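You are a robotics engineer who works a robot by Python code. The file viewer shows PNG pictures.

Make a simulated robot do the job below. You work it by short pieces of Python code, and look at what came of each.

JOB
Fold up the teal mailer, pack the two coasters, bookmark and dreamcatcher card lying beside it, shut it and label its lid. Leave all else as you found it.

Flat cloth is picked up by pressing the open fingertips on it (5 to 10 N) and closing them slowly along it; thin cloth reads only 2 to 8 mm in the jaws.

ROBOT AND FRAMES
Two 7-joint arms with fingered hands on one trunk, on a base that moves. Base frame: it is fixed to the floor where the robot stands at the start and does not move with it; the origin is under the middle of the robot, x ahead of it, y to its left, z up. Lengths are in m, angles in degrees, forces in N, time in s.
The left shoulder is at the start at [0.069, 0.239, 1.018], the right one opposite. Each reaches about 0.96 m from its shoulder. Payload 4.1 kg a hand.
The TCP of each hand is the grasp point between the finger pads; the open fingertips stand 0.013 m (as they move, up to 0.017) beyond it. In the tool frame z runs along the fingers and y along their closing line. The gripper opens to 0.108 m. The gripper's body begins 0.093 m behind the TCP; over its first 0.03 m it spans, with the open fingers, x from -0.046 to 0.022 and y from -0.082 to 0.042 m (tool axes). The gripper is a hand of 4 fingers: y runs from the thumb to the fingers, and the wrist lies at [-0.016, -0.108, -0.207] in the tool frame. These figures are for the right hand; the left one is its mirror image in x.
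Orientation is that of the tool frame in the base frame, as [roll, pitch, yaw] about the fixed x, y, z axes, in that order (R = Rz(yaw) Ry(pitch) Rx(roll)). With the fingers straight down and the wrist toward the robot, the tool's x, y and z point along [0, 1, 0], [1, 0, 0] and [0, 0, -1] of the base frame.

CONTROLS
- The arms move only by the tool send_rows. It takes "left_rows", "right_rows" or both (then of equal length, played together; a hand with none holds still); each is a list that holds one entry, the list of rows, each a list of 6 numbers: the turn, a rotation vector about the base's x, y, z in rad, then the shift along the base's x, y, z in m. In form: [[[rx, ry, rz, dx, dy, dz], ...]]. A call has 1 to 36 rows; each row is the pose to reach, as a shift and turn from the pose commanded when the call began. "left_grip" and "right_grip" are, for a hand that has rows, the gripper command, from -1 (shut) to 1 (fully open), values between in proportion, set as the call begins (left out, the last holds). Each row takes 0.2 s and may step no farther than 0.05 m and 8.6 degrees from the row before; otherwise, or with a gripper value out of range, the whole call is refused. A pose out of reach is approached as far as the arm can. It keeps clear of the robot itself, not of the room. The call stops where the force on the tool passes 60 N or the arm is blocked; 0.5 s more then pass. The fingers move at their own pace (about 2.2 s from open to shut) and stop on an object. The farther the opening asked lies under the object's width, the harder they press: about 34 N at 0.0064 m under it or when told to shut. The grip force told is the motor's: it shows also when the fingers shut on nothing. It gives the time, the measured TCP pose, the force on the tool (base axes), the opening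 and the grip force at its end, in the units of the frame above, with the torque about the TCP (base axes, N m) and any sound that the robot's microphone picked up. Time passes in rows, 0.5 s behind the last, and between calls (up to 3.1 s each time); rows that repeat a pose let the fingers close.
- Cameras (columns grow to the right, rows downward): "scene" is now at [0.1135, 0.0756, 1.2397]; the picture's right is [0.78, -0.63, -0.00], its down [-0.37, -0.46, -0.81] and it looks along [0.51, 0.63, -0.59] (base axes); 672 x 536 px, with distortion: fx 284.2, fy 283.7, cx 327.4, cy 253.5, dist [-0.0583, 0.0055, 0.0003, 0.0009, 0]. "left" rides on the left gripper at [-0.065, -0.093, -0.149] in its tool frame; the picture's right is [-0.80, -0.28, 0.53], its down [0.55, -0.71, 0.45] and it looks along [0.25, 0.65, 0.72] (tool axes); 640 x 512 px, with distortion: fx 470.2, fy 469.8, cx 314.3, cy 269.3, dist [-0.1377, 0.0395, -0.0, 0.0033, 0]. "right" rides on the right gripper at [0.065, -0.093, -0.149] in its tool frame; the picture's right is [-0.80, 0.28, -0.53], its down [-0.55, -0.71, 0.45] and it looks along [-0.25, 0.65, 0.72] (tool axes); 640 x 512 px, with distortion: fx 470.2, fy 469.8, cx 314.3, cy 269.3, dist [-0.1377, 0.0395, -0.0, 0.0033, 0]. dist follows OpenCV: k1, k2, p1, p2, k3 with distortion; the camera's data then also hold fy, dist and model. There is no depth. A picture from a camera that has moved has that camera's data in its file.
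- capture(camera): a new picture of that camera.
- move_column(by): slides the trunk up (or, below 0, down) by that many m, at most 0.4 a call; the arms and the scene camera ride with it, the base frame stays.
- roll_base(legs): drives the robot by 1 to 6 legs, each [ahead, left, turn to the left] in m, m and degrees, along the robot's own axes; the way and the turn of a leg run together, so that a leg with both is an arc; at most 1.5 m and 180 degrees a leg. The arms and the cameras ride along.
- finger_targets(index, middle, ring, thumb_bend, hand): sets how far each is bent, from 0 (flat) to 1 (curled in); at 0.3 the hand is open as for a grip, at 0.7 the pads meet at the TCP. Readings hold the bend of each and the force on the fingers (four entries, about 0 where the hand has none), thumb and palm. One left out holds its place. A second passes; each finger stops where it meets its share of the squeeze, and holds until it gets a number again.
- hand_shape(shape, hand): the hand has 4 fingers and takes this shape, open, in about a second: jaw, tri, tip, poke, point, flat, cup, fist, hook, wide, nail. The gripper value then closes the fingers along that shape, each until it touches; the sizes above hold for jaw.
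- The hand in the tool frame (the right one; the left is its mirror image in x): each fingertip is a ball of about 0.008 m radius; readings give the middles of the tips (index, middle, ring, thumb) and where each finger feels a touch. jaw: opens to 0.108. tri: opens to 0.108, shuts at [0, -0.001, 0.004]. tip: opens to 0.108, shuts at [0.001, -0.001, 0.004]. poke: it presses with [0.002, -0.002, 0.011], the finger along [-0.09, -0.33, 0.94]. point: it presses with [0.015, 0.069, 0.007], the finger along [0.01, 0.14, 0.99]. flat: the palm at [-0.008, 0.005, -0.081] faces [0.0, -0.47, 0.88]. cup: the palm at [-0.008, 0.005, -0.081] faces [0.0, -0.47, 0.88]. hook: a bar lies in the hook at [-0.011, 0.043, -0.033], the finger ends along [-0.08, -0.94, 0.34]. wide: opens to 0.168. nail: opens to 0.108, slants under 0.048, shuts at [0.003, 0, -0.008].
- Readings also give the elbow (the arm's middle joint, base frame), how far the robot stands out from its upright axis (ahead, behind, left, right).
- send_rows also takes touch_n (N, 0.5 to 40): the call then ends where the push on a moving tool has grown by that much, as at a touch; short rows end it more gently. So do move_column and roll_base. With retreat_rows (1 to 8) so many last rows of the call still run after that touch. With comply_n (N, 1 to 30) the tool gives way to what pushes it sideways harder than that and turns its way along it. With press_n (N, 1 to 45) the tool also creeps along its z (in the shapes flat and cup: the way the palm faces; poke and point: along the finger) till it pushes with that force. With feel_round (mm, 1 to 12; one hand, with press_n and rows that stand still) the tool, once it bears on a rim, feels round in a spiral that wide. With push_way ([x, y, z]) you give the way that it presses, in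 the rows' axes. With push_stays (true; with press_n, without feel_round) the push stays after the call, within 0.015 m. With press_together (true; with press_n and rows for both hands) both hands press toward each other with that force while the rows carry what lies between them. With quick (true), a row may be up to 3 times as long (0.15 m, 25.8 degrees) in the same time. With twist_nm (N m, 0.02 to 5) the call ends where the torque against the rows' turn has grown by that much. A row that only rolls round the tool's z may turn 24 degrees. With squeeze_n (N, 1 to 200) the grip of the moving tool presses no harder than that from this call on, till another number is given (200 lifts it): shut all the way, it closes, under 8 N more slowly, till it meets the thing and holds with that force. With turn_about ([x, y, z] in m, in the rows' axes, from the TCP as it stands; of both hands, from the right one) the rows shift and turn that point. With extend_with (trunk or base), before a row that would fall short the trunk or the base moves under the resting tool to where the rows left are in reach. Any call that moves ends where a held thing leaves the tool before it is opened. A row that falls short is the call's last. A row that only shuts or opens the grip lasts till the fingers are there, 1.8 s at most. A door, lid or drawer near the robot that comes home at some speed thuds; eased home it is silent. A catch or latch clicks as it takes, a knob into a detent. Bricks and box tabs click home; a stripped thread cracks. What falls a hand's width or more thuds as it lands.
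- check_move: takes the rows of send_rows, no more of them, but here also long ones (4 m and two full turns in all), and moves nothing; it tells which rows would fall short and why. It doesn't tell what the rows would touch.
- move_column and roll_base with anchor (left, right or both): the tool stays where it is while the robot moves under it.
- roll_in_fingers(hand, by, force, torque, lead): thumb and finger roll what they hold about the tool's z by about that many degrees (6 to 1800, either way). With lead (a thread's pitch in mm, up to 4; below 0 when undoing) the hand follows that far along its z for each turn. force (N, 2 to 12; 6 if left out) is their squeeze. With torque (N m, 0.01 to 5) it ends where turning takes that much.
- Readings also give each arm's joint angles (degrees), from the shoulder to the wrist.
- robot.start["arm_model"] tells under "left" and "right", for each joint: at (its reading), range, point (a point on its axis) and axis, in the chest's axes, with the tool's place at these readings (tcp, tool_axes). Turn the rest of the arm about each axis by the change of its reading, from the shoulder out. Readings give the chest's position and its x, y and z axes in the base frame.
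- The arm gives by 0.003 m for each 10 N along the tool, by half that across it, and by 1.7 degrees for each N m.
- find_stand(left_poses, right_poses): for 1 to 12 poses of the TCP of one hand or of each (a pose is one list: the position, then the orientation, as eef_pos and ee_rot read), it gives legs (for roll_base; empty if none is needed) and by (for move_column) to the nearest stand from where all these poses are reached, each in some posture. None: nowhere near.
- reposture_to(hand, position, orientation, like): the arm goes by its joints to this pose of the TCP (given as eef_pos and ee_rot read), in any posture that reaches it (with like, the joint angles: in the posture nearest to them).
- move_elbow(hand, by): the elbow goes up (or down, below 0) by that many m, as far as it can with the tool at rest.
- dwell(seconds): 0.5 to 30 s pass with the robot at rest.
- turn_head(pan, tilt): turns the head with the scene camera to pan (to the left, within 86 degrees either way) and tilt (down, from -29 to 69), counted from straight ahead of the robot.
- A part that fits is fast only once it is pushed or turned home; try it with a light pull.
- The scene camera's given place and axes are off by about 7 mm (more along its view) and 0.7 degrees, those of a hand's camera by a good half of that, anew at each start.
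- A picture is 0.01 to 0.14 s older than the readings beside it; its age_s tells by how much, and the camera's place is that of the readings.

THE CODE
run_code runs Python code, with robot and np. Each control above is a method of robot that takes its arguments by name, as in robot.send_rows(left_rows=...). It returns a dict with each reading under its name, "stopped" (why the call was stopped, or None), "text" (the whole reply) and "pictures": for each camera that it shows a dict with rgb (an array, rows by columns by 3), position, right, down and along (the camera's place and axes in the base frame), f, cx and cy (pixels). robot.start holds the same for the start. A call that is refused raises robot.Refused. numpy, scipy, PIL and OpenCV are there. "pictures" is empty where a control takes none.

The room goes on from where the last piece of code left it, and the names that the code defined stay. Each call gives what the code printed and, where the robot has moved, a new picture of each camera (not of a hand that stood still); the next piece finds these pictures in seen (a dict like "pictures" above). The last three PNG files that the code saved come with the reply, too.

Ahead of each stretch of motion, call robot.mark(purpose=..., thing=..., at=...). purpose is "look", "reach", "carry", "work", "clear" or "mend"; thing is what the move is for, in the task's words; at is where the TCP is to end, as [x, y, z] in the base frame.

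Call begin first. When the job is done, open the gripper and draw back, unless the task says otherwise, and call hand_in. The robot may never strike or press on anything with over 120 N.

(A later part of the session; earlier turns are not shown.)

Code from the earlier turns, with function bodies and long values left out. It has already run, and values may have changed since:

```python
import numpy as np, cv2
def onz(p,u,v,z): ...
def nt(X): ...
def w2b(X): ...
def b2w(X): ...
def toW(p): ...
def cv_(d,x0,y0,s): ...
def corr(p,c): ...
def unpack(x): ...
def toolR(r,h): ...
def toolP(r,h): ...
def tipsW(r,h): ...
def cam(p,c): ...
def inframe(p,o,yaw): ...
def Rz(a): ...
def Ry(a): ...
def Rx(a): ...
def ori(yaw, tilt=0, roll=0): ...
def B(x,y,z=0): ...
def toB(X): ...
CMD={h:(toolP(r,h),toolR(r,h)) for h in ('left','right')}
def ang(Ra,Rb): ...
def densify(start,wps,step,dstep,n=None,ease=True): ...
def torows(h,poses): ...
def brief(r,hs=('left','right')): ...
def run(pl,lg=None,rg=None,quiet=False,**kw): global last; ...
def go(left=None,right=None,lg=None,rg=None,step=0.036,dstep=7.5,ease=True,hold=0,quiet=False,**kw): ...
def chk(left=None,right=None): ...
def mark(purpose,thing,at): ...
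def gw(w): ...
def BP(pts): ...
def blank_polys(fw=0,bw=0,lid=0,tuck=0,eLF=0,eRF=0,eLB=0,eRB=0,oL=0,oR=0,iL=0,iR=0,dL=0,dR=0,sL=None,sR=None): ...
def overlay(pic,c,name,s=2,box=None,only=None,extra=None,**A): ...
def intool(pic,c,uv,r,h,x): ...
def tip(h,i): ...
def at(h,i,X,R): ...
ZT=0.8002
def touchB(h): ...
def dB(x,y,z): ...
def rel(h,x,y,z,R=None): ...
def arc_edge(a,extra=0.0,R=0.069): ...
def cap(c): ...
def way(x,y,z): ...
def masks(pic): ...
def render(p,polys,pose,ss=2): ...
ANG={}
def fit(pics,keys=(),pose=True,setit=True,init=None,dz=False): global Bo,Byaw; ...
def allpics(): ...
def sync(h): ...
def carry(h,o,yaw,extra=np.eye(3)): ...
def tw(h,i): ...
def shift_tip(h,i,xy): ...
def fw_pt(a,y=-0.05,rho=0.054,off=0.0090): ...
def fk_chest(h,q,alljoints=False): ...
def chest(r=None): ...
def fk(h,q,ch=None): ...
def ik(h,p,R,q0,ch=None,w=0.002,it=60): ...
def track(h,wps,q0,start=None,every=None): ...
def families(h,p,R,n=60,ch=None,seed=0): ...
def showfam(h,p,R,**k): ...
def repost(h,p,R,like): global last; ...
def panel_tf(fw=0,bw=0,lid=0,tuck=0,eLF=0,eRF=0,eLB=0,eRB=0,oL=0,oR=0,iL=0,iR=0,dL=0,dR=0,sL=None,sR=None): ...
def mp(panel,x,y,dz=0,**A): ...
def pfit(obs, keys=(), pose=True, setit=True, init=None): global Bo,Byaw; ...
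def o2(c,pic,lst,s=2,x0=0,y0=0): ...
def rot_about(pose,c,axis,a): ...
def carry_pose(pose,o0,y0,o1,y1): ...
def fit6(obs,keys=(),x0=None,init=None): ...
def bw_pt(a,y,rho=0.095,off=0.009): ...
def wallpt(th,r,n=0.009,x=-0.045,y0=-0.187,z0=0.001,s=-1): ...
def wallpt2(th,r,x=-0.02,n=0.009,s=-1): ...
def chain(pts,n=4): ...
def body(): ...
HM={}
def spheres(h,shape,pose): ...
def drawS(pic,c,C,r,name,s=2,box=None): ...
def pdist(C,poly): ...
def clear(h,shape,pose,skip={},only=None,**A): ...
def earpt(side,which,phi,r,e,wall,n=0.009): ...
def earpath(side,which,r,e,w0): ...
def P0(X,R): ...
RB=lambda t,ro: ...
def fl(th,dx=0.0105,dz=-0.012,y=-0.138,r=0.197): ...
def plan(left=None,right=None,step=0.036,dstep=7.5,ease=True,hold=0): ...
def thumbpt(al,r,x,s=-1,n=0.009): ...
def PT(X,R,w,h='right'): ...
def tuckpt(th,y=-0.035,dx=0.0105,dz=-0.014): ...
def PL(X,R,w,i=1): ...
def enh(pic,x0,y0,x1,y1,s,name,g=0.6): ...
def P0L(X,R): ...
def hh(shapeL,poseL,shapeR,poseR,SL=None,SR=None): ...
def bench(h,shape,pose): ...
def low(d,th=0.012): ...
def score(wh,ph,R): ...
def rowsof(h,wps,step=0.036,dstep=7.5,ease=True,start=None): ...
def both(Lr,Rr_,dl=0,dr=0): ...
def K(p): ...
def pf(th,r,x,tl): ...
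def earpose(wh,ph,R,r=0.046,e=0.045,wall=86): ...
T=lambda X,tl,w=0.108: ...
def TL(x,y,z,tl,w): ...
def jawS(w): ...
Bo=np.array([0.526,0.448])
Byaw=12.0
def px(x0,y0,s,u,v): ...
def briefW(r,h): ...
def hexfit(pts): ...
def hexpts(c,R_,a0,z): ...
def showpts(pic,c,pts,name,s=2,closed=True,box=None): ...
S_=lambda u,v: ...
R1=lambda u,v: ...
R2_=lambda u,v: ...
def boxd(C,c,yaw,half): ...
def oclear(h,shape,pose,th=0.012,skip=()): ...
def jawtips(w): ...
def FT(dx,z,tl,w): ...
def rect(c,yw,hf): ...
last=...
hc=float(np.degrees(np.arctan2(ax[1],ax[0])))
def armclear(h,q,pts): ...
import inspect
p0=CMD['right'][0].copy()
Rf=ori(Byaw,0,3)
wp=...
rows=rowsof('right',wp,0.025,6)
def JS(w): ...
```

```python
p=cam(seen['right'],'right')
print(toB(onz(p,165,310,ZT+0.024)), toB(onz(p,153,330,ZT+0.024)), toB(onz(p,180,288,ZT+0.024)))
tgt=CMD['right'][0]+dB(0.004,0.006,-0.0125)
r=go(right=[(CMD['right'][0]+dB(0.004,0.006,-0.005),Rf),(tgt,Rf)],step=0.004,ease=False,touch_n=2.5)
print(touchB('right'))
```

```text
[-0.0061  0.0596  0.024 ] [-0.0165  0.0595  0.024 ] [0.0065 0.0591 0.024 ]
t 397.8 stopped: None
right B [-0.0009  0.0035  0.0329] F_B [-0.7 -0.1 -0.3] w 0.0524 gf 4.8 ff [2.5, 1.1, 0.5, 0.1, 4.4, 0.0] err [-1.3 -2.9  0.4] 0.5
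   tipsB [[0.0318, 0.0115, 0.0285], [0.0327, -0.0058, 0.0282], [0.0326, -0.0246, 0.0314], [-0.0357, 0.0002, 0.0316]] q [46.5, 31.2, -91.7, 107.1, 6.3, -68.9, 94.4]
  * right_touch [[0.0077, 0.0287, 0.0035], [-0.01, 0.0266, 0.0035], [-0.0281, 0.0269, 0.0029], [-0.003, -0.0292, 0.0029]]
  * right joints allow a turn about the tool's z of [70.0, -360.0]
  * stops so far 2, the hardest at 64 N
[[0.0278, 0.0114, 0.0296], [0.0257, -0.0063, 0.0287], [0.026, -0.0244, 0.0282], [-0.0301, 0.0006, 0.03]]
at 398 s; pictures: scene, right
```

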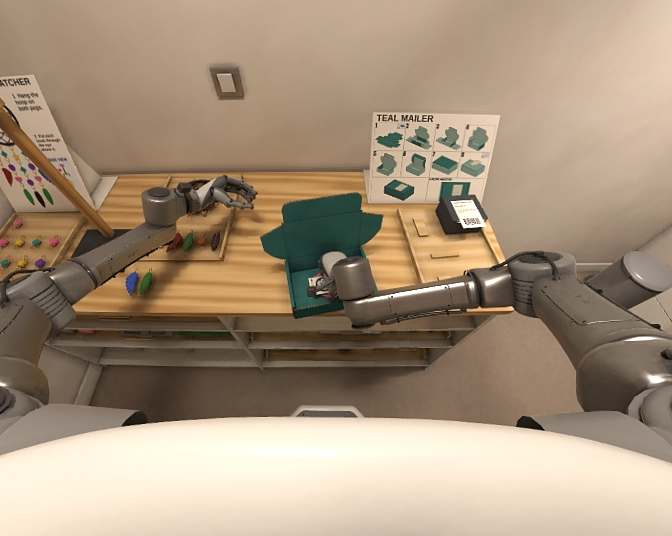

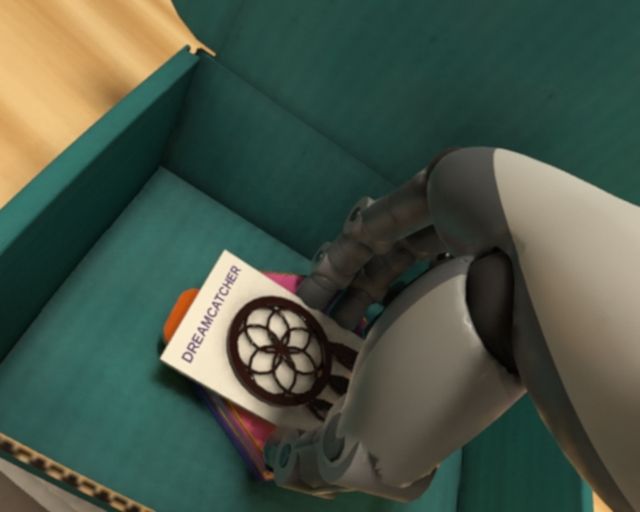

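```python
gwW=lambda w: w/0.084-1
mark('clear','dreamcatcher card',CMD['right'][0])
r=run({'right':[CMD['right']]*2},rg=gwW(0.066))
print(touchB('right'))
print(ANG)
```

```text
t 399.3 stopped: None
right B [-0.0011  0.0041  0.0329] F_B [0.  0.2 0.2] w 0.0662 gf 0.3 ff [0.0, 0.0, 0.0, 0.0, 0.0, 0.1] err [-1.6 -2.3  0.4] 0.7
   tipsB [[0.0401, 0.0127, 0.0287], [0.0409, -0.0061, 0.0283], [0.0396, -0.024, 0.0313], [-0.0419, -0.0005, 0.0302]] q [46.7, 30.9, -91.8, 107.0, 6.6, -69.5, 94.2]
  * left_mean force [0.26, -0.12, -0.08]
  * right_mean force [-0.19, 0.05, 0.39]
  * right joints allow a turn about the tool's z of [70.0, -360.0]
  * stops so far 2, the hardest at 64 N
[]
{'fw': 85.35493887164678, 'eLF': 90, 'bw': 87.5, 'lid': -0.03956202804041342, 'dL': 11.948755176766664, 'dR': 0, 'eLB': 90, 'eRB': 90, 'tuck': 0, 'iR': 180, 'sR': 90, 'eRF': 90, 'oR': 90, 'oL': 90, 'iL': 180, 'sL': 90}
at 399 s; pictures: scene, right
```

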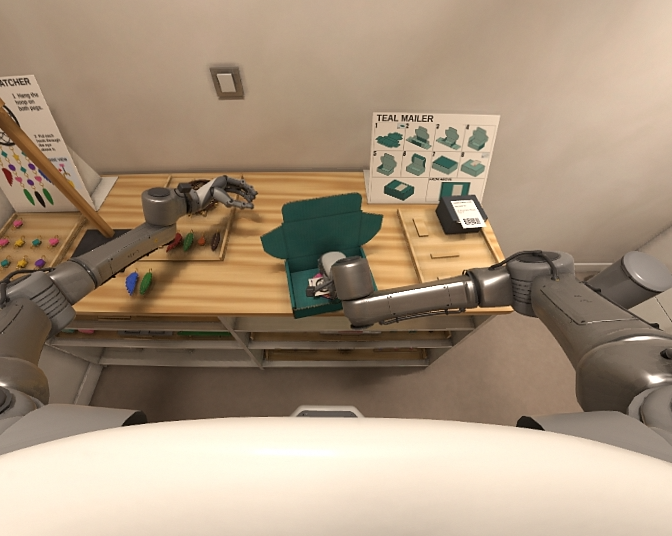

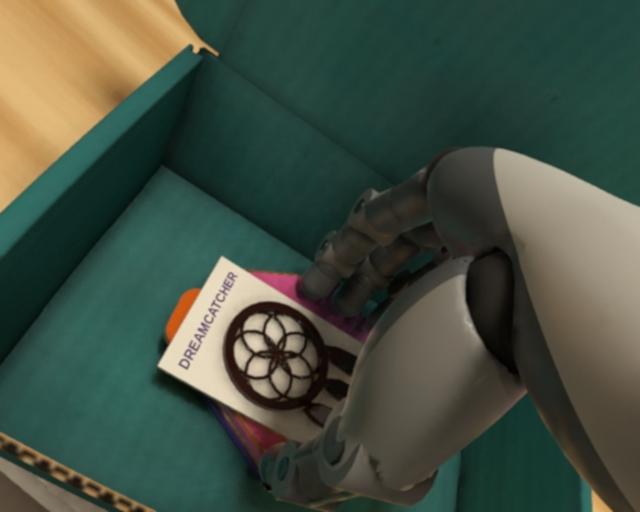

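```python
def LW(d,y,n,a=None):
    A={} if a is None else {'lid':a}
    return B(*mp('lid',0.1445+d,y,n,**A))
def hingeW(): return LW(0,0,0)
def withlid(pose,a0,a1): return rot_about(pose,hingeW(),dB(0,-1,0),a1-a0)
sv=(Bo.copy(),Byaw)
qL=last['left_joint angles']; print(qL, chest()[0])
for bo,by in (((0.56,0.45),0),((0.545,0.45),0),((0.545,0.45),6),((0.545,0.42),0)):
  for roll in (-60,-50):
    Bo=np.array(bo);Byaw=by
    RL=ori(Byaw,-2.5,roll)
    pin=(LW(0.095,0.075,0.001,0),RL)
    wps=[PT(LW(0.095,0.155,-0.016,0),RL,0.04,'left'),PT(LW(0.095,0.112,0.045,0),RL,0.04,'left'),pin]+[withlid(pin,0,a) for a in (25,50,72)]
    print('---',bo,by,roll); q=track('left',wps,qL,start=CMD['left'])
    print(bench('left',JS(0.004),wps[-1]),low(clear('left',JS(0.004),wps[-1],lid=72,dL=178,tuck=98,dR=90),0.012))
Bo,Byaw=sv
```

```text
[33.3, 48.7, -51.1, 64.9, -31.3, 28.7, 153.9] [0.0138 0.4516 1.3402]
--- (0.56, 0.45) 0 -60
[0.125 0.156 0.168] [ 34.  50. -57.  76. -36.  20. 162.] err 0.0000 elbow [0.3  0.94 1.14] wrist [0.59 0.8  1.06]
[0.064 0.113 0.171] [ 32.  54. -62.  90. -40.   8. 167.] err 0.0000 elbow [0.28 0.96 1.15] wrist [0.52 0.75 1.06]
[0.081 0.075 0.166] [ 37.  50. -66.  87. -41.   5. 169.] err 0.0000 elbow [0.31 0.94 1.15] wrist [0.54 0.72 1.06]
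[0.04  0.075 0.159] [ 10.  32. -34.  89. -53.  14. 135.] err 0.0000 elbow [0.18 0.87 1.02] wrist [0.47 0.72 1.  ]
[0.007 0.075 0.135] [ -1.  10. -14.  82. -49.  40.  92.] err 0.0000 elbow [0.1  0.75 0.96] wrist [0.43 0.72 0.92]
[-0.012  0.075  0.104] [  1.   3.  -8.  66. -41.  65.  62.] err 0.0000 elbow [0.12 0.71 0.96] wrist [0.43 0.72 0.84]
(0.001, 69) {'lid': (-0.0009, 0), 'eFL': (0.0014, 42), 'dL': (0.0003, 0), 'oL': (-0.0018, 43), 'iL': (-0.0008, 42)}
--- (0.56, 0.45) 0 -50
[0.125 0.156 0.169] [ 46.  57. -75.  82. -34.   9. 166.] err 0.0001 elbow [0.33 0.96 1.21] wrist [0.59 0.78 1.09]
[0.064 0.113 0.171] [ 49.  60. -85.  96. -37.  -4. 172.] err 0.0000 elbow [0.33 0.97 1.23] wrist [0.52 0.73 1.09]
[0.081 0.075 0.166] [ 54.  55. -89.  93. -34.  -7. 172.] err 0.0000 elbow [0.36 0.94 1.23] wrist [0.54 0.7  1.09]
[0.04  0.075 0.159] [ 22.  46. -53.  95. -71.  -6. 164.] err 0.0000 elbow [0.24 0.94 1.09] wrist [0.46 0.7  1.03]
[0.007 0.075 0.135] [ -5.   5. -10.  87. -63.  34.  96.] err 0.0001 elbow [0.08 0.72 0.96] wrist [0.41 0.7  0.94]
[-0.012  0.075  0.104] [ -4.  -4.  -0.  72. -50.  60.  60.] err 0.0000 elbow [0.09 0.66 0.96] wrist [0.4  0.7  0.85]
(0.026, 69) {'lid': (-0.0009, 0), 'tuck': (0.008, 43), 'eFL': (0.0023, 43), 'dL': (0.0004, 0), 'oL': (-0.0014, 43), 'iL': (0.0001, 42)}
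--- (0.545, 0.45) 0 -60
[0.125 0.156 0.168] [ 33.  52. -57.  79. -36.  18. 162.] err 0.0000 elbow [0.29 0.95 1.14] wrist [0.57 0.8  1.06]
[0.064 0.113 0.171] [ 31.  55. -62.  93. -41.   6. 168.] err 0.0000 elbow [0.27 0.97 1.15] wrist [0.51 0.75 1.06]
[0.081 0.075 0.166] [ 36.  51. -67.  90. -41.   3. 170.] err 0.0000 elbow [0.3  0.95 1.15] wrist [0.53 0.72 1.06]
[0.04  0.075 0.159] [  8.  32. -34.  92. -54.  14. 136.] err 0.0000 elbow [0.16 0.87 1.01] wrist [0.46 0.72 1.  ]
[0.007 0.075 0.135] [ -3.  10. -14.  84. -50.  40.  93.] err 0.0000 elbow [0.09 0.75 0.96] wrist [0.42 0.72 0.92]
[-0.012  0.075  0.104] [ -1.   3.  -8.  68. -42.  65.  63.] err 0.0000 elbow [0.1  0.71 0.96] wrist [0.42 0.72 0.84]
(0.009, 69) {'lid': (-0.0009, 0), 'eFL': (0.0014, 42), 'dL': (0.0003, 0), 'oL': (-0.0018, 43), 'iL': (-0.0008, 42)}
--- (0.545, 0.45) 0 -50
[0.125 0.156 0.169] [ 45.  58. -76.  85. -34.   8. 166.] err 0.0001 elbow [0.32 0.97 1.21] wrist [0.57 0.78 1.09]
[0.064 0.113 0.171] [ 49.  61. -86.  99. -37.  -6. 172.] err 0.0000 elbow [0.32 0.98 1.24] wrist [0.51 0.73 1.09]
[0.081 0.075 0.166] [ 54.  56. -90.  96. -34.  -9. 172.] err 0.0000 elbow [0.36 0.95 1.23] wrist [0.53 0.7  1.09]
[0.04  0.075 0.159] [ 24.  49. -58.  97. -73. -10. 169.] err 0.0000 elbow [0.24 0.95 1.11] wrist [0.44 0.7  1.03]
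[0.007 0.075 0.135] [ -7.   5. -10.  89. -63.  34.  96.] err 0.0001 elbow [0.06 0.72 0.96] wrist [0.39 0.7  0.94]
[-0.012  0.075  0.104] [ -6.  -4.  -1.  74. -50.  60.  60.] err 0.0000 elbow [0.07 0.66 0.96] wrist [0.39 0.7  0.85]
(0.037, 69) {'lid': (-0.0009, 0), 'tuck': (0.008, 43), 'eFL': (0.0023, 43), 'dL': (0.0004, 0), 'oL': (-0.0014, 43), 'iL': (0.0001, 42)}
--- (0.545, 0.45) 6 -60
[0.125 0.156 0.168] [ 29.  55. -57.  87. -37.   9. 165.] err 0.0000 elbow [0.26 0.97 1.15] wrist [0.53 0.8  1.06]
[0.064 0.113 0.171] [ 30.  58. -65.  99. -41.  -4. 170.] err 0.0000 elbow [0.26 0.98 1.16] wrist [0.48 0.75 1.06]
[0.081 0.075 0.166] [ 35.  53. -71.  96. -39.  -7. 171.] err 0.0000 elbow [0.29 0.96 1.16] wrist [0.5  0.71 1.06]
[0.04  0.075 0.159] [  4.  30. -31.  95. -65.   9. 145.] err 0.0001 elbow [0.14 0.87 1.  ] wrist [0.43 0.71 1.  ]
[0.007 0.075 0.135] [ -8.   3.  -9.  87. -57.  39.  93.] err 0.0000 elbow [0.06 0.71 0.96] wrist [0.39 0.7  0.92]
[-0.012  0.075  0.104] [ -5.  -3.  -2.  71. -48.  64.  62.] err 0.0000 elbow [0.08 0.67 0.96] wrist [0.39 0.7  0.84]
(0.029, 69) {'lid': (-0.0009, 0), 'eFL': (0.0014, 42), 'dL': (0.0003, 0), 'oL': (-0.0018, 43), 'iL': (-0.0008, 42)}
--- (0.545, 0.45) 6 -50
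[0.125 0.156 0.169] [ 45.  62. -79.  92. -34.  -2. 169.] err 0.0000 elbow [0.31 0.98 1.23] wrist [0.54 0.78 1.09]
[0.064 0.113 0.171] [ 50.  63. -90. 105. -33. -17. 171.] err 0.0000 elbow [0.32 0.98 1.24] wrist [0.48 0.73 1.09]
[0.081 0.075 0.166] [ 54.  58. -94. 102. -30. -19. 171.] err 0.0000 elbow [0.35 0.95 1.24] wrist [0.5  0.69 1.09]
[0.04  0.075 0.159] [ 36.  55. -81. 102. -63. -32. 171.] err 0.0000 elbow [0.29 0.96 1.16] wrist [0.42 0.69 1.03]
[0.007 0.075 0.135] [ 27.  50. -78.  94. -93. -48. 172.] err 0.0211 elbow [0.25 0.95 1.11] wrist [0.36 0.69 0.95]
[-0.012  0.075  0.104] [  42.   40. -108.   76.  -95.  -83.  172.] err 0.0193 elbow [0.33 0.89 1.12] wrist [0.36 0.69 0.85]
(0.054, 68) {'lid': (-0.0009, 0), 'tuck': (0.008, 43), 'eFL': (0.0023, 43), 'dL': (0.0004, 0), 'oL': (-0.0014, 43), 'iL': (0.0001, 42)}
--- (0.545, 0.42) 0 -60
[0.125 0.156 0.168] [ 35.  50. -60.  81. -38.  14. 165.] err 0.0000 elbow [0.3  0.94 1.14] wrist [0.57 0.77 1.06]
[0.064 0.113 0.171] [ 34.  53. -67.  94. -42.   2. 170.] err 0.0000 elbow [0.29 0.96 1.15] wrist [0.51 0.72 1.06]
[0.081 0.075 0.166] [ 39.  49. -72.  91. -40.  -1. 171.] err 0.0000 elbow [0.32 0.93 1.15] wrist [0.53 0.69 1.06]
[0.04  0.075 0.159] [ 10.  30. -36.  91. -59.  11. 140.] err 0.0000 elbow [0.17 0.86 1.01] wrist [0.46 0.69 1.  ]
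[0.007 0.075 0.135] [ -3.   7. -15.  83. -53.  39.  93.] err 0.0000 elbow [0.09 0.73 0.96] wrist [0.42 0.69 0.92]
[-0.012  0.075  0.104] [ -1.  -0.  -8.  68. -45.  64.  62.] err 0.0000 elbow [0.1  0.68 0.96] wrist [0.42 0.69 0.84]
(0.009, 69) {'lid': (-0.0009, 0), 'eFL': (0.0014, 42), 'dL': (0.0003, 0), 'oL': (-0.0018, 43), 'iL': (-0.0008, 42)}
--- (0.545, 0.42) 0 -50
[0.125 0.156 0.169] [ 49.  56. -80.  86. -36.   4. 171.] err 0.0001 elbow [0.34 0.95 1.22] wrist [0.57 0.75 1.09]
[0.064 0.113 0.171] [ 53.  58. -91. 100. -34. -11. 171.] err 0.0000 elbow [0.35 0.96 1.24] wrist [0.51 0.7  1.09]
[0.081 0.075 0.166] [ 57.  53. -94.  96. -31. -13. 172.] err 0.0000 elbow [0.38 0.93 1.24] wrist [0.53 0.67 1.09]
[0.04  0.075 0.159] [ 34.  50. -74.  98. -67. -22. 171.] err 0.0000 elbow [0.29 0.94 1.14] wrist [0.44 0.67 1.03]
[0.007 0.075 0.135] [ 30.  49. -78.  93. -93. -43. 172.] err 0.0481 elbow [0.27 0.94 1.12] wrist [0.39 0.68 0.95]
[-0.012  0.075  0.104] [  43.   40. -105.   76.  -99.  -78.  172.] err 0.0407 elbow [0.34 0.88 1.12] wrist [0.38 0.67 0.86]
(0.037, 69) {'lid': (-0.0009, 0), 'tuck': (0.008, 43), 'eFL': (0.0023, 43), 'dL': (0.0004, 0), 'oL': (-0.0014, 43), 'iL': (0.0001, 42)}
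at 399 s; pictures: none, as the robot has not moved
```

```python
sv=(Bo.copy(),Byaw)
for bo,by,roll in (((0.535,0.45),0,-60),((0.535,0.45),3,-62),((0.535,0.46),0,-66),((0.535,0.47),3,-60)):
    Bo=np.array(bo);Byaw=by
    RL=ori(Byaw,-2.5,roll)
    pin=(LW(0.108,0.075,0.001,0),RL)
    wps=[PT(LW(0.105,0.155,-0.016,0),RL,0.04,'left'),PT(LW(0.105,0.112,0.045,0),RL,0.04,'left'),pin]+[withlid(pin,0,a) for a in (12,25,37,50,60,71)]
    print('---',bo,by,roll); q=track('left',[wps[i] for i in (0,1,2,4,6,8)],qL,start=CMD['left'])
    print(bench('left',JS(0.004),wps[-1]),low(clear('left',JS(0.004),wps[-1],lid=71,dL=178,tuck=98,dR=90),0.012))
    chk(left=wps)
Bo,Byaw=sv
```

```text
--- (0.535, 0.45) 0 -60
[0.126 0.156 0.178] [ 32.  54. -57.  83. -37.  17. 164.] err 0.0000 elbow [0.28 0.96 1.15] wrist [0.56 0.8  1.07]
[0.065 0.113 0.181] [ 31.  57. -64.  96. -41.   5. 169.] err 0.0000 elbow [0.27 0.98 1.16] wrist [0.5  0.75 1.07]
[0.081 0.075 0.179] [ 37.  53. -69.  94. -41.   1. 172.] err 0.0000 elbow [0.3  0.95 1.16] wrist [0.52 0.72 1.07]
[0.035 0.075 0.171] [  7.  34. -34.  96. -57.  12. 140.] err 0.0000 elbow [0.16 0.89 1.02] wrist [0.44 0.72 1.01]
[-0.003  0.075  0.144] [ -6.  10. -14.  88. -52.  40.  95.] err 0.0000 elbow [0.07 0.75 0.96] wrist [0.4  0.72 0.93]
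[-0.023  0.075  0.11 ] [ -5.   3.  -8.  73. -44.  63.  65.] err 0.0000 elbow [0.08 0.7  0.96] wrist [0.39 0.72 0.85]
(0.03, 69) {'lid': (-0.0009, 0), 'tuck': (0.0058, 42), 'eFL': (0.0083, 43), 'dL': (0.0003, 0), 'oL': (0.0044, 43), 'iL': (0.0056, 42)}
every row is in reach
left fingertips at the last pose, as now bent (base frame): [[0.277, 0.674, 0.931], [0.288, 0.688, 0.927], [0.295, 0.704, 0.923], [0.268, 0.678, 0.889]]
--- (0.535, 0.45) 3 -62
[0.126 0.156 0.178] [ 29.  54. -55.  86. -36.  14. 163.] err 0.0000 elbow [0.26 0.97 1.14] wrist [0.54 0.8  1.06]
[0.065 0.113 0.181] [ 28.  57. -61.  98. -40.   2. 168.] err 0.0000 elbow [0.25 0.98 1.15] wrist [0.48 0.76 1.07]
[0.081 0.075 0.179] [ 34.  53. -67.  96. -39.  -2. 170.] err 0.0000 elbow [0.29 0.96 1.15] wrist [0.5  0.72 1.06]
[0.035 0.075 0.171] [  4.  32. -32.  96. -58.  12. 139.] err 0.0000 elbow [0.14 0.88 1.01] wrist [0.43 0.71 1.01]
[-0.003  0.075  0.144] [ -8.   8. -13.  88. -52.  40.  94.] err 0.0000 elbow [0.06 0.74 0.96] wrist [0.39 0.71 0.92]
[-0.023  0.075  0.11 ] [ -6.   1.  -7.  73. -45.  64.  65.] err 0.0000 elbow [0.07 0.69 0.96] wrist [0.39 0.71 0.84]
(0.035, 69) {'lid': (-0.0009, 0), 'tuck': (0.0072, 42), 'eFL': (0.0079, 42), 'dL': (0.0003, 0), 'oL': (0.0042, 43), 'iL': (0.0054, 42)}
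every row is in reach
left fingertips at the last pose, as now bent (base frame): [[0.274, 0.671, 0.931], [0.284, 0.685, 0.927], [0.291, 0.702, 0.923], [0.265, 0.675, 0.889]]
--- (0.535, 0.46) 0 -66
[0.126 0.156 0.178] [ 27.  50. -50.  80. -32.  22. 158.] err 0.0000 elbow [0.26 0.95 1.12] wrist [0.56 0.82 1.05]
[0.065 0.113 0.181] [ 23.  53. -53.  93. -37.  12. 161.] err 0.0000 elbow [0.24 0.97 1.12] wrist [0.5  0.77 1.05]
[0.081 0.075 0.179] [ 28.  49. -58.  91. -37.   8. 163.] err 0.0000 elbow [0.27 0.95 1.12] wrist [0.52 0.73 1.05]
[0.035 0.075 0.171] [  5.  31. -31.  92. -46.  20. 130.] err 0.0000 elbow [0.15 0.87 1.01] wrist [0.45 0.73 0.99]
[-0.003  0.075  0.144] [ -4.  14. -17.  84. -43.  44.  93.] err 0.0000 elbow [0.09 0.77 0.97] wrist [0.41 0.73 0.91]
[-0.023  0.075  0.11 ] [ -2.   8. -12.  69. -38.  67.  66.] err 0.0000 elbow [0.1  0.73 0.96] wrist [0.41 0.73 0.84]
(0.012, 69) {'lid': (-0.001, 0), 'tuck': (0.0095, 41), 'eFL': (0.0071, 42), 'dL': (0.0003, 0), 'oL': (0.0037, 42), 'iL': (0.005, 42)}
every row is in reach
left fingertips at the last pose, as now bent (base frame): [[0.272, 0.683, 0.932], [0.284, 0.696, 0.927], [0.293, 0.711, 0.923], [0.264, 0.687, 0.889]]
--- (0.535, 0.47) 3 -60
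[0.126 0.156 0.178] [ 29.  56. -55.  85. -36.  15. 164.] err 0.0000 elbow [0.26 0.98 1.15] wrist [0.54 0.82 1.07]
[0.065 0.113 0.181] [ 28.  59. -61.  98. -41.   3. 169.] err 0.0000 elbow [0.25 0.99 1.16] wrist [0.48 0.77 1.07]
[0.081 0.075 0.179] [ 34.  56. -68.  96. -40.  -1. 171.] err 0.0000 elbow [0.28 0.97 1.16] wrist [0.5  0.73 1.07]
[0.035 0.075 0.171] [  4.  35. -32.  97. -58.  11. 141.] err 0.0000 elbow [0.14 0.89 1.02] wrist [0.43 0.73 1.01]
[-0.003  0.075  0.144] [ -8.   9. -11.  89. -53.  40.  95.] err 0.0000 elbow [0.05 0.74 0.96] wrist [0.38 0.73 0.93]
[-0.023  0.075  0.11 ] [ -7.   2.  -5.  75. -45.  63.  65.] err 0.0000 elbow [0.07 0.7  0.96] wrist [0.38 0.73 0.85]
(0.041, 69) {'lid': (-0.0009, 0), 'tuck': (0.0058, 42), 'eFL': (0.0083, 43), 'dL': (0.0003, 0), 'oL': (0.0044, 43), 'iL': (0.0056, 42)}
every row is in reach
left fingertips at the last pose, as now bent (base frame): [[0.267, 0.69, 0.931], [0.277, 0.704, 0.927], [0.283, 0.721, 0.923], [0.258, 0.694, 0.889]]
at 399 s; pictures: scene
```

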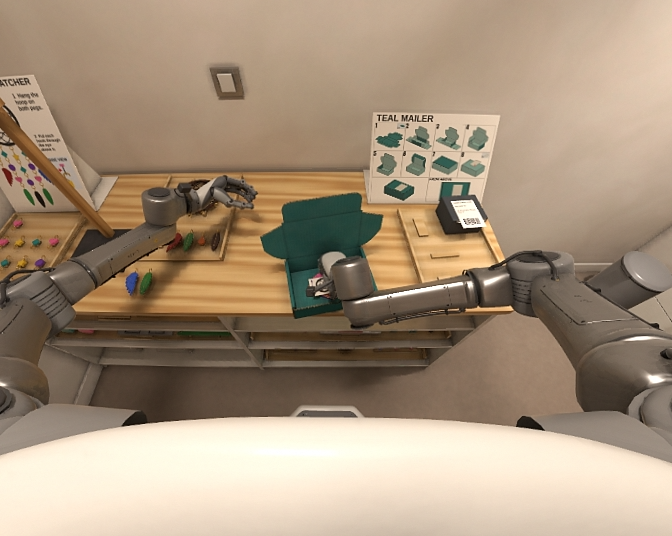

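```python
P=allpics()
overlay(P['right'],'right','r.png',2,None,**ANG)
overlay(P['scene'],'scene','s.png',6,(245,180,405,330),**ANG)
YR=Byaw+90; YL=Byaw-90
RWp=ori(YR)
wp=[(B(-0.002,0.004,0.06),Rf),(B(-0.004,-0.02,0.098),ori(Byaw+22)),(B(0.012,-0.085,0.105),ori(Byaw+70)),(B(0.024,-0.1095,0.092),RWp),(B(0.025,-0.1095,0.046),RWp)]
rows=rowsof('right',wp,0.03,7.5); print(len(rows))
for i,(p,R) in enumerate(rows):
    w=0.066 if i<3 else 0.036
    print(toB(p).round(3),low(clear('right',JS(w),(p,R)),0.012))
track('right',wp,last['right_joint angles'],start=CMD['right'])
```

```text
16
[-0.001  0.005  0.049] {'lid': (0.0093, 7)}
[-0.002  0.001  0.07 ] {'lid': (0.0101, 31)}
[-0.003 -0.006  0.085] {'lid': (0.009, 31)}
[-0.004 -0.015  0.096] {}
[-0.004 -0.024  0.099] {}
[-0.003 -0.033  0.101] {}
[-0.001 -0.043  0.102] {}
[ 0.001 -0.054  0.103] {'lid': (0.0115, 31)}
[ 0.005 -0.064  0.104] {'lid': (0.0112, 31)}
[ 0.008 -0.074  0.105] {'lid': (0.0114, 31)}
[ 0.011 -0.084  0.105] {}
[ 0.016 -0.094  0.104] {}
[ 0.021 -0.105  0.099] {'lid': (0.0103, 60)}
[ 0.024 -0.11   0.091] {'lid': (0.0095, 61), 'dR': (0.0093, 62)}
[ 0.025 -0.11   0.065] {'lid': (0.0075, 61), 'dR': (0.007, 64)}
[ 0.025 -0.11   0.046] {'lid': (0.0066, 61), 'dR': (0.0058, 65)}
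[-0.002  0.004  0.06 ] [ 48.  32. -91. 111.   8. -72.  94.] err 0.0000 elbow [0.38 0.07 1.13] wrist [0.42 0.4  1.07]
[-0.004 -0.02   0.098] [ 56.  42. -95. 117.  14. -57.  77.] err 0.0000 elbow [0.4  0.03 1.19] wrist [0.45 0.35 1.11]
[ 0.012 -0.085  0.105] [  85.   46. -127.  106.   40.   -0.   35.] err 0.0000 elbow [0.45 0.05 1.36] wrist [0.56 0.26 1.11]
[ 0.024 -0.11   0.092] [  94.   34. -147.   92.   37.   27.   31.] err 0.0000 elbow [0.47 0.12 1.39] wrist [0.61 0.24 1.1 ]
[ 0.025 -0.11   0.046] [  88.   31. -146.   86.   37.   28.   30.] err 0.0000 elbow [0.48 0.13 1.34] wrist [0.61 0.24 1.05]
at 399 s; pictures: r.png, s.png
```

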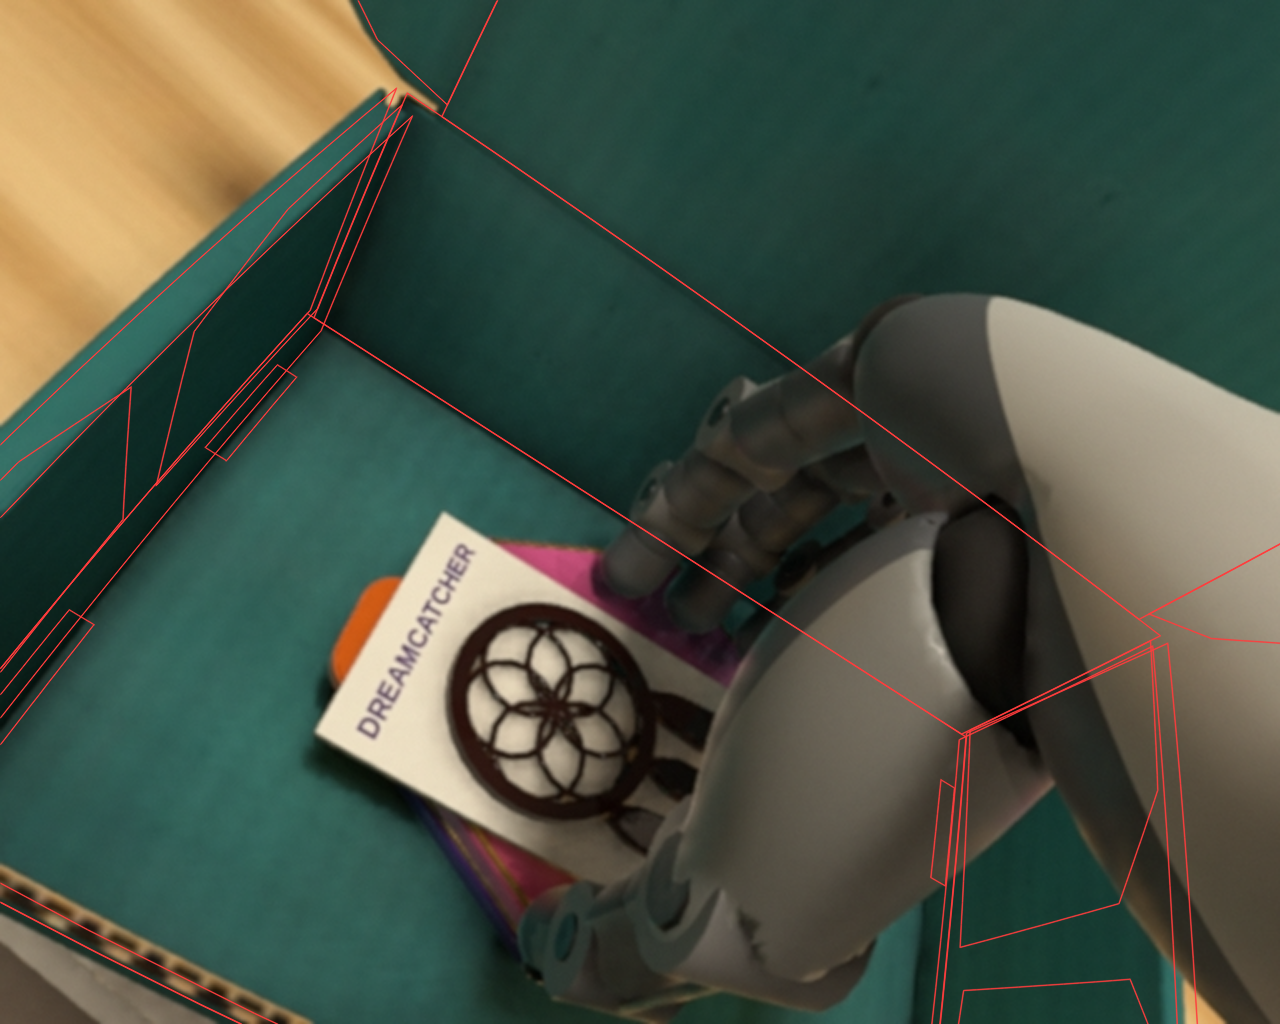

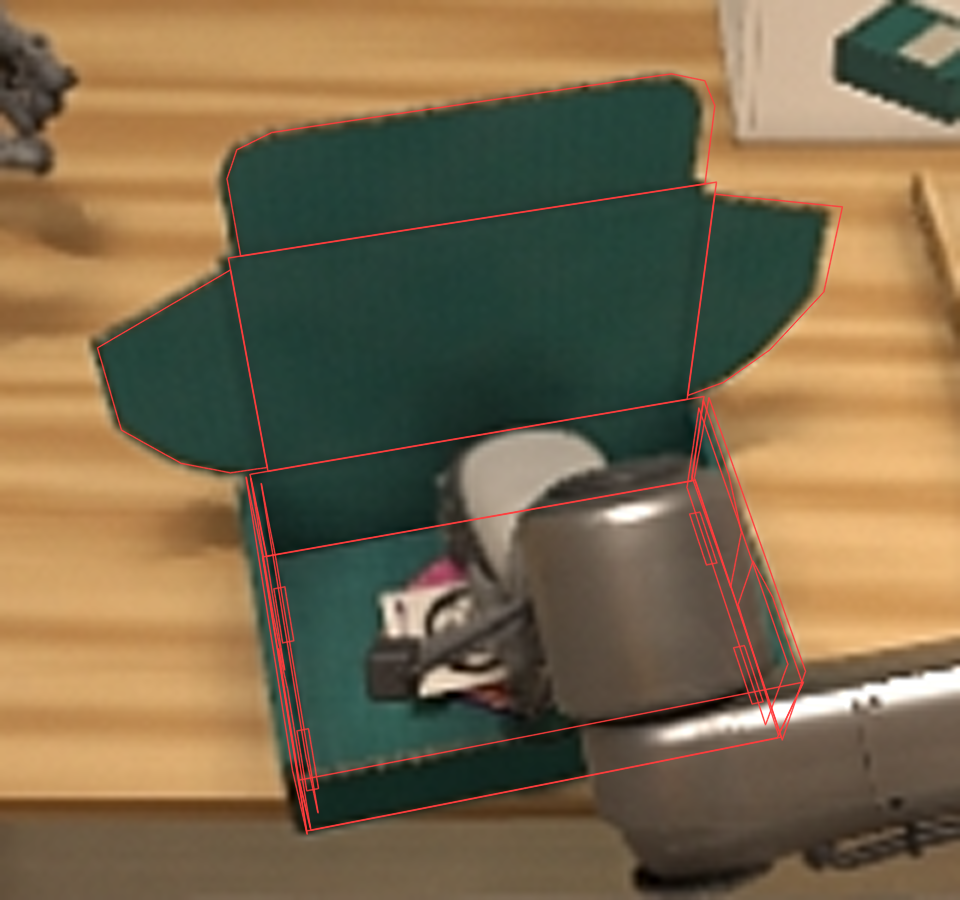

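```python
obs=o2('right',P['right'],[('base',(0.0735,0.1045,0.001),(332,334)),('lid',(0.1445,0.1025),(438,110)),('base',((-0.07,-0.1045,0.001),(0.07,-0.1045,0.001)),(922,915)),('base',((-0.07,-0.1045,0.001),(0.07,-0.1045,0.001)),(912,1010)),
  ('base',((-0.07,0.1045,0.001),(0.07,0.1045,0.001)),(100,625)),('base',((0.0735,-0.1,0.001),(0.0735,0.1,0.001)),(560,478)),('fw',((-0.1435,0.05),(-0.1435,0.1)),(60,898)),('fw',((-0.1435,0.05),(-0.1435,0.1)),(260,1002))])
obs+=o2('scene',P['scene'],[('lid',(0.29,0.1025),(224,262)),('lid',(0.29,-0.1025),(707,186)),('dL',(0.263,0.1625),(92,345)),('dR',(0.263,-0.1625),(832,210)),('base',(-0.0755,0.114,-0.001),(298,832))],6,245,180)
pfit(obs,keys=('lid','dL','dR','fw'))
YR=Byaw+90; YL=Byaw-90; RWp=ori(YR)
wp=[(B(-0.002,0.004,0.06),Rf),(B(-0.004,-0.02,0.098),ori(Byaw+22)),(B(0.012,-0.085,0.105),ori(Byaw+70)),(B(0.024,-0.1095,0.092),RWp),(B(0.025,-0.1095,0.046),RWp)]
chk(right=wp)
overlay(P['right'],'right','r.png',2,None,**ANG)
```

```text
pfit [ 0.5253  0.4472 12.9262] {'lid': (0.7, 0.7), 'dL': (8.4, 2.7), 'dR': (-0.4, 2.7), 'fw': (86.5, 0.9)} res [ 1.3 -0.6  0.8 -0.1  0.7  0.3  0.9  0.7 -2.3  0.6 -0.2  0.2 -0.1 -0.1 -0.1 -1.2 -0.6 -1.   0.1  0.   0.1 -1.3 -0.8 -1.  -1.3  0.7 -0.4]
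every row is in reach
right fingertips at the last pose, as now bent (base frame): [[0.368, 0.567, 0.841], [0.382, 0.578, 0.842], [0.397, 0.587, 0.846], [0.425, 0.507, 0.843]]
at 399 s; pictures: scene, r.png
```

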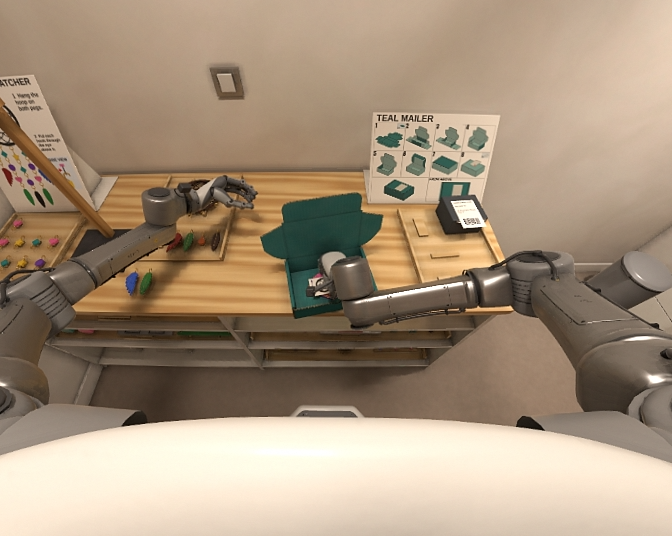

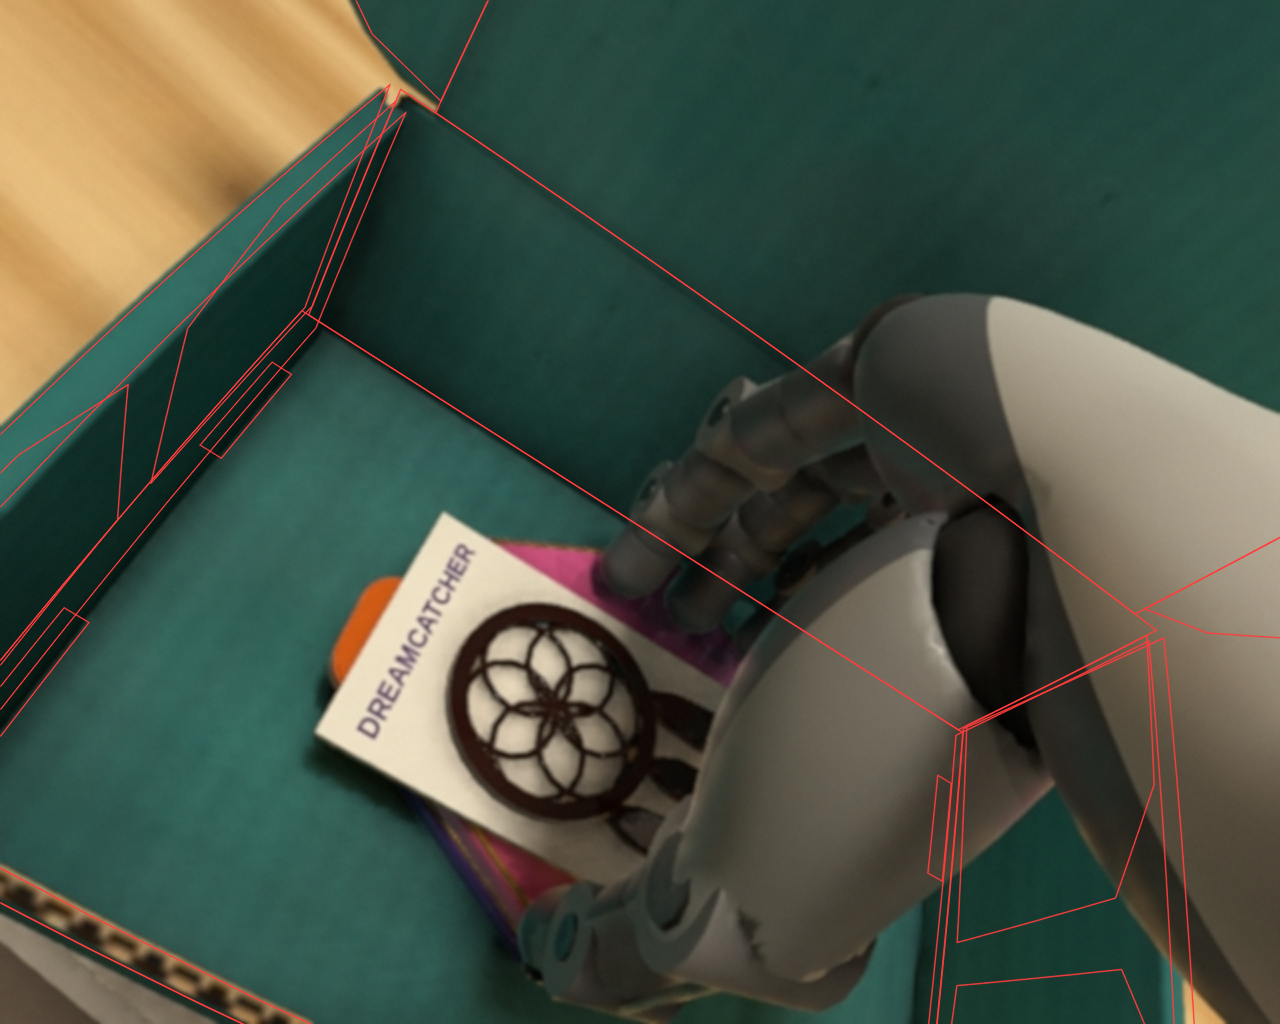

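```python
wp=[(B(-0.003,0.002,0.06),Rf),(B(-0.007,-0.02,0.098),ori(Byaw+22)),(B(0.008,-0.085,0.105),ori(Byaw+70)),(B(0.023,-0.1095,0.094),RWp),(B(0.024,-0.1095,0.05),RWp)]
rows=rowsof('right',wp,0.03,7.5)
m=[min(clear('right',JS(0.066),pr).items(),key=lambda kv:kv[1][0]) for pr in rows]; print(m)
assert min(v[1][0] for v in m)>0.004
mark('reach','teal mailer (right wall)',wp[-1][0])
r=run({'right':rows})
```

```text
[('lid', (0.0097, 7)), ('lid', (0.0109, 31)), ('lid', (0.0101, 31)), ('lid', (0.0102, 31)), ('lid', (0.0109, 31)), ('lid', (0.0111, 31)), ('lid', (0.0111, 31)), ('lid', (0.0111, 31)), ('lid', (0.0113, 31)), ('lid', (0.012, 31)), ('lid', (0.0133, 31)), ('lid', (0.014, 31)), ('lid', (0.0108, 60)), ('dR', (0.009, 62)), ('dR', (0.007, 63)), ('dR', (0.0058, 65))]
t 403.1 stopped: None
right B [ 0.0234 -0.1118  0.0504] F_B [ 0.   0.6 -0.3] w 0.0657 gf 0.1 ff [0.0, 0.0, 0.0, 0.0, 0.0, 0.0] err [-0.  -2.3  0.4] 0.6
   tipsB [[0.0152, -0.0706, 0.0458], [0.0335, -0.0708, 0.0468], [0.0517, -0.0712, 0.05], [0.0279, -0.1526, 0.0479]] q [85.4, 35.0, -140.3, 85.4, 24.0, 25.6, 39.1]
  * right joints allow a turn about the tool's z of [190.0, -270.0]
  * stops so far 2, the hardest at 64 N
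at 403 s; pictures: scene, right
```

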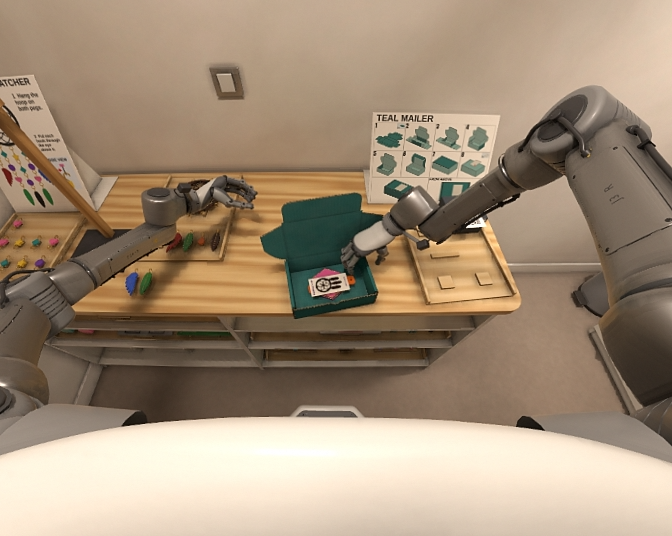

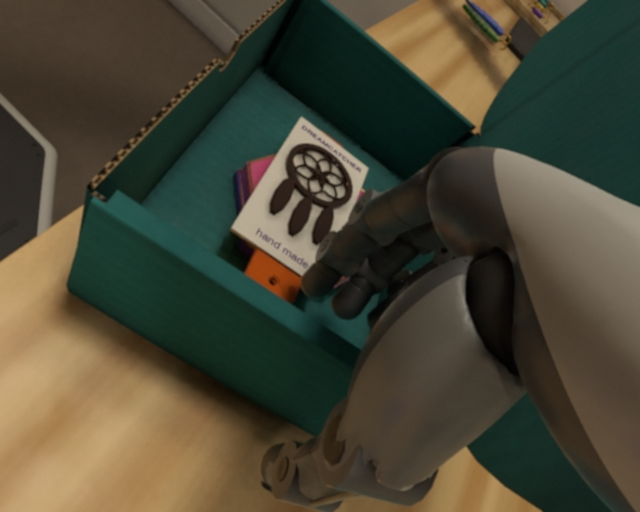

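```python
enh(seen['right'],60,160,400,460,3,'r0.png',0.55)
pr=(CMD['right'][0]+dB(0,0.002,-0.002),RWp)
r=run({'right':[pr]*7},rg=-1,squeeze_n=25)
print(touchB('right'))
```

```text
t 405.0 stopped: None
right B [ 0.0229 -0.1084  0.0476] F_B [ 0.2  0.7 -0.3] w 0.0244 gf 0.0 ff [0.0, 0.0, 0.0, 0.1, 0.1, 0.1] err [-0.9 -1.1 -0.4] 0.6
   tipsB [[0.0148, -0.0906, 0.0438], [0.0333, -0.0932, 0.0434], [0.05, -0.094, 0.0474], [0.0238, -0.1306, 0.0444]] q [84.5, 35.1, -139.3, 84.7, 21.8, 25.5, 40.8]
  * left_mean force [0.0, 0.04, -0.12]
  * right_mean force [0.22, 0.2, 0.19]
  * right joints allow a turn about the tool's z of [190.0, -270.0]
  * stops so far 2, the hardest at 64 N
[]
at 405 s; pictures: scene, right, r0.png
```

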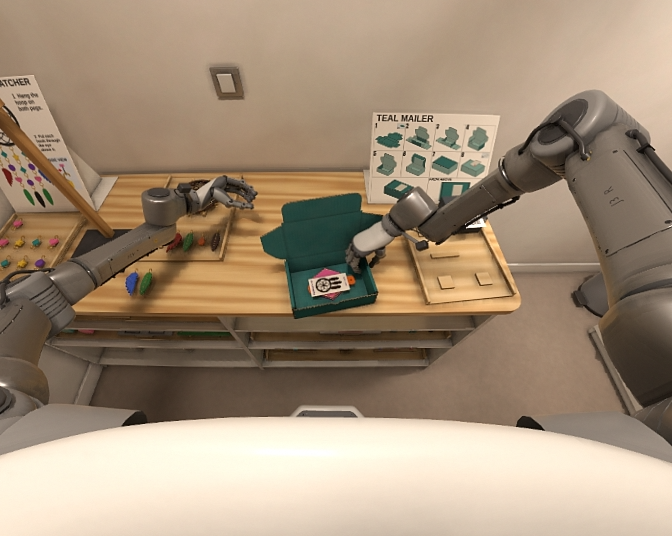

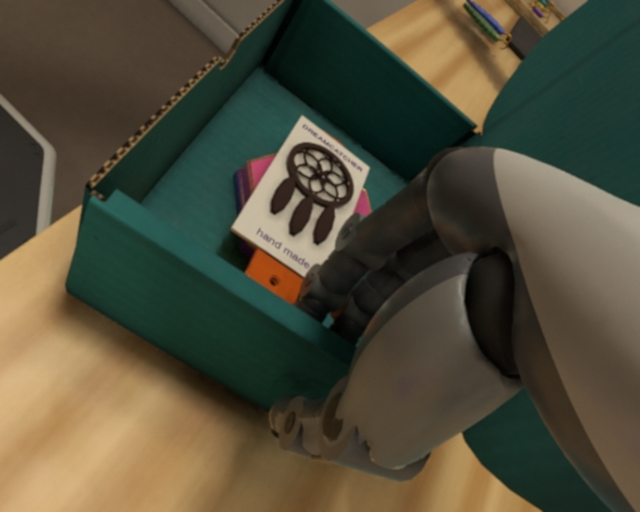

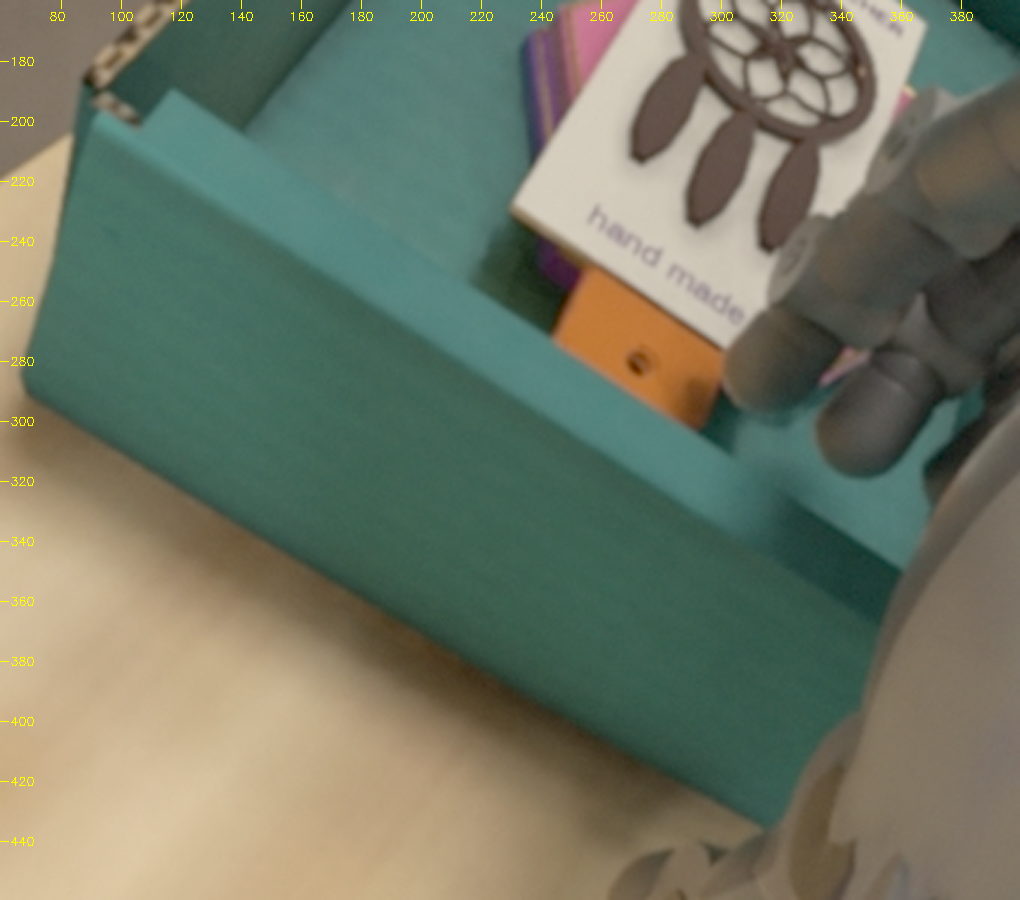

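```python
last=robot.dwell(seconds=0.5); brief(last,('right',)); print(touchB('right'))
if last['right_gripper_force']>15:
    tgtO,tgtY=np.array([0.542,0.455]),1.5
    pr=carry_pose(CMD['right'],Bo,Byaw,tgtO,tgtY)
    mark('carry','teal mailer',pr[0])
    r=go(right=[pr],step=0.012,dstep=3,quiet=True)
    Bo,Byaw=tgtO.copy(),tgtY
    brief(last,('right',)); print(touchB('right'))
P=allpics()
overlay(P['right'],'right','r.png',2,None,**ANG)
overlay(P['scene'],'scene','s.png',6,(245,170,405,330),**ANG)
```

```text
t 406.0 stopped: None
right B [ 0.023  -0.1086  0.0474] F_B [ 0.  -0.5  0.6] w 0.0052 gf 25.1 ff [6.1, 3.6, 2.1, 0.1, 12.2, 0.1] err [-0.8 -1.3 -0.6] 0.6
   tipsB [[0.0147, -0.1012, 0.0437], [0.0324, -0.1017, 0.0433], [0.0518, -0.1019, 0.0479], [0.0235, -0.1222, 0.0445]] q [84.5, 35.1, -139.3, 84.6, 21.8, 25.5, 40.8]
  * left_mean force [-0.26, -0.26, -0.35]
  * right_mean force [-0.5, 0.36, -0.08]
  * right_touch [[0.0078, 0.0009, 0.0044], [-0.0087, 0.0006, 0.0032], [-0.0269, 0.0009, 0.0005], [-0.0003, -0.0083, 0.0034]]
  * stops so far 2, the hardest at 64 N
[[0.0152, -0.1077, 0.043], [0.0317, -0.1081, 0.0442], [0.0499, -0.1078, 0.0468], [0.0232, -0.1169, 0.0441]]
t 407.5 stopped: None
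right B [ 0.0245 -0.1113  0.0468] F_B [-0.2 -0.5  0.5] w 0.0031 gf 24.7 ff [17.0, 7.2, 1.6, 0.1, 23.1, 0.0] err [ 0.6 -3.8 -1.2] 0.4
   tipsB [[0.0231, -0.1036, 0.0432], [0.0349, -0.105, 0.0427], [0.0522, -0.1083, 0.0477], [0.0244, -0.124, 0.0436]] q [81.6, 39.6, -133.5, 90.8, 24.6, 14.7, 42.7]
  * right_touch [[0.0017, 0.0028, 0.0031], [-0.0074, 0.0028, 0.0036], [-0.0265, -0.0025, 0.0003], [-0.0006, -0.0078, 0.0026]]
  * right joints allow a turn about the tool's z of [180.0, -280.0]
  * stops so far 2, the hardest at 64 N
[[0.0228, -0.1085, 0.0437], [0.0319, -0.1085, 0.0432], [0.051, -0.1137, 0.0465], [0.0252, -0.1191, 0.0442]]
at 407 s; pictures: scene, right, r.png, s.png
```

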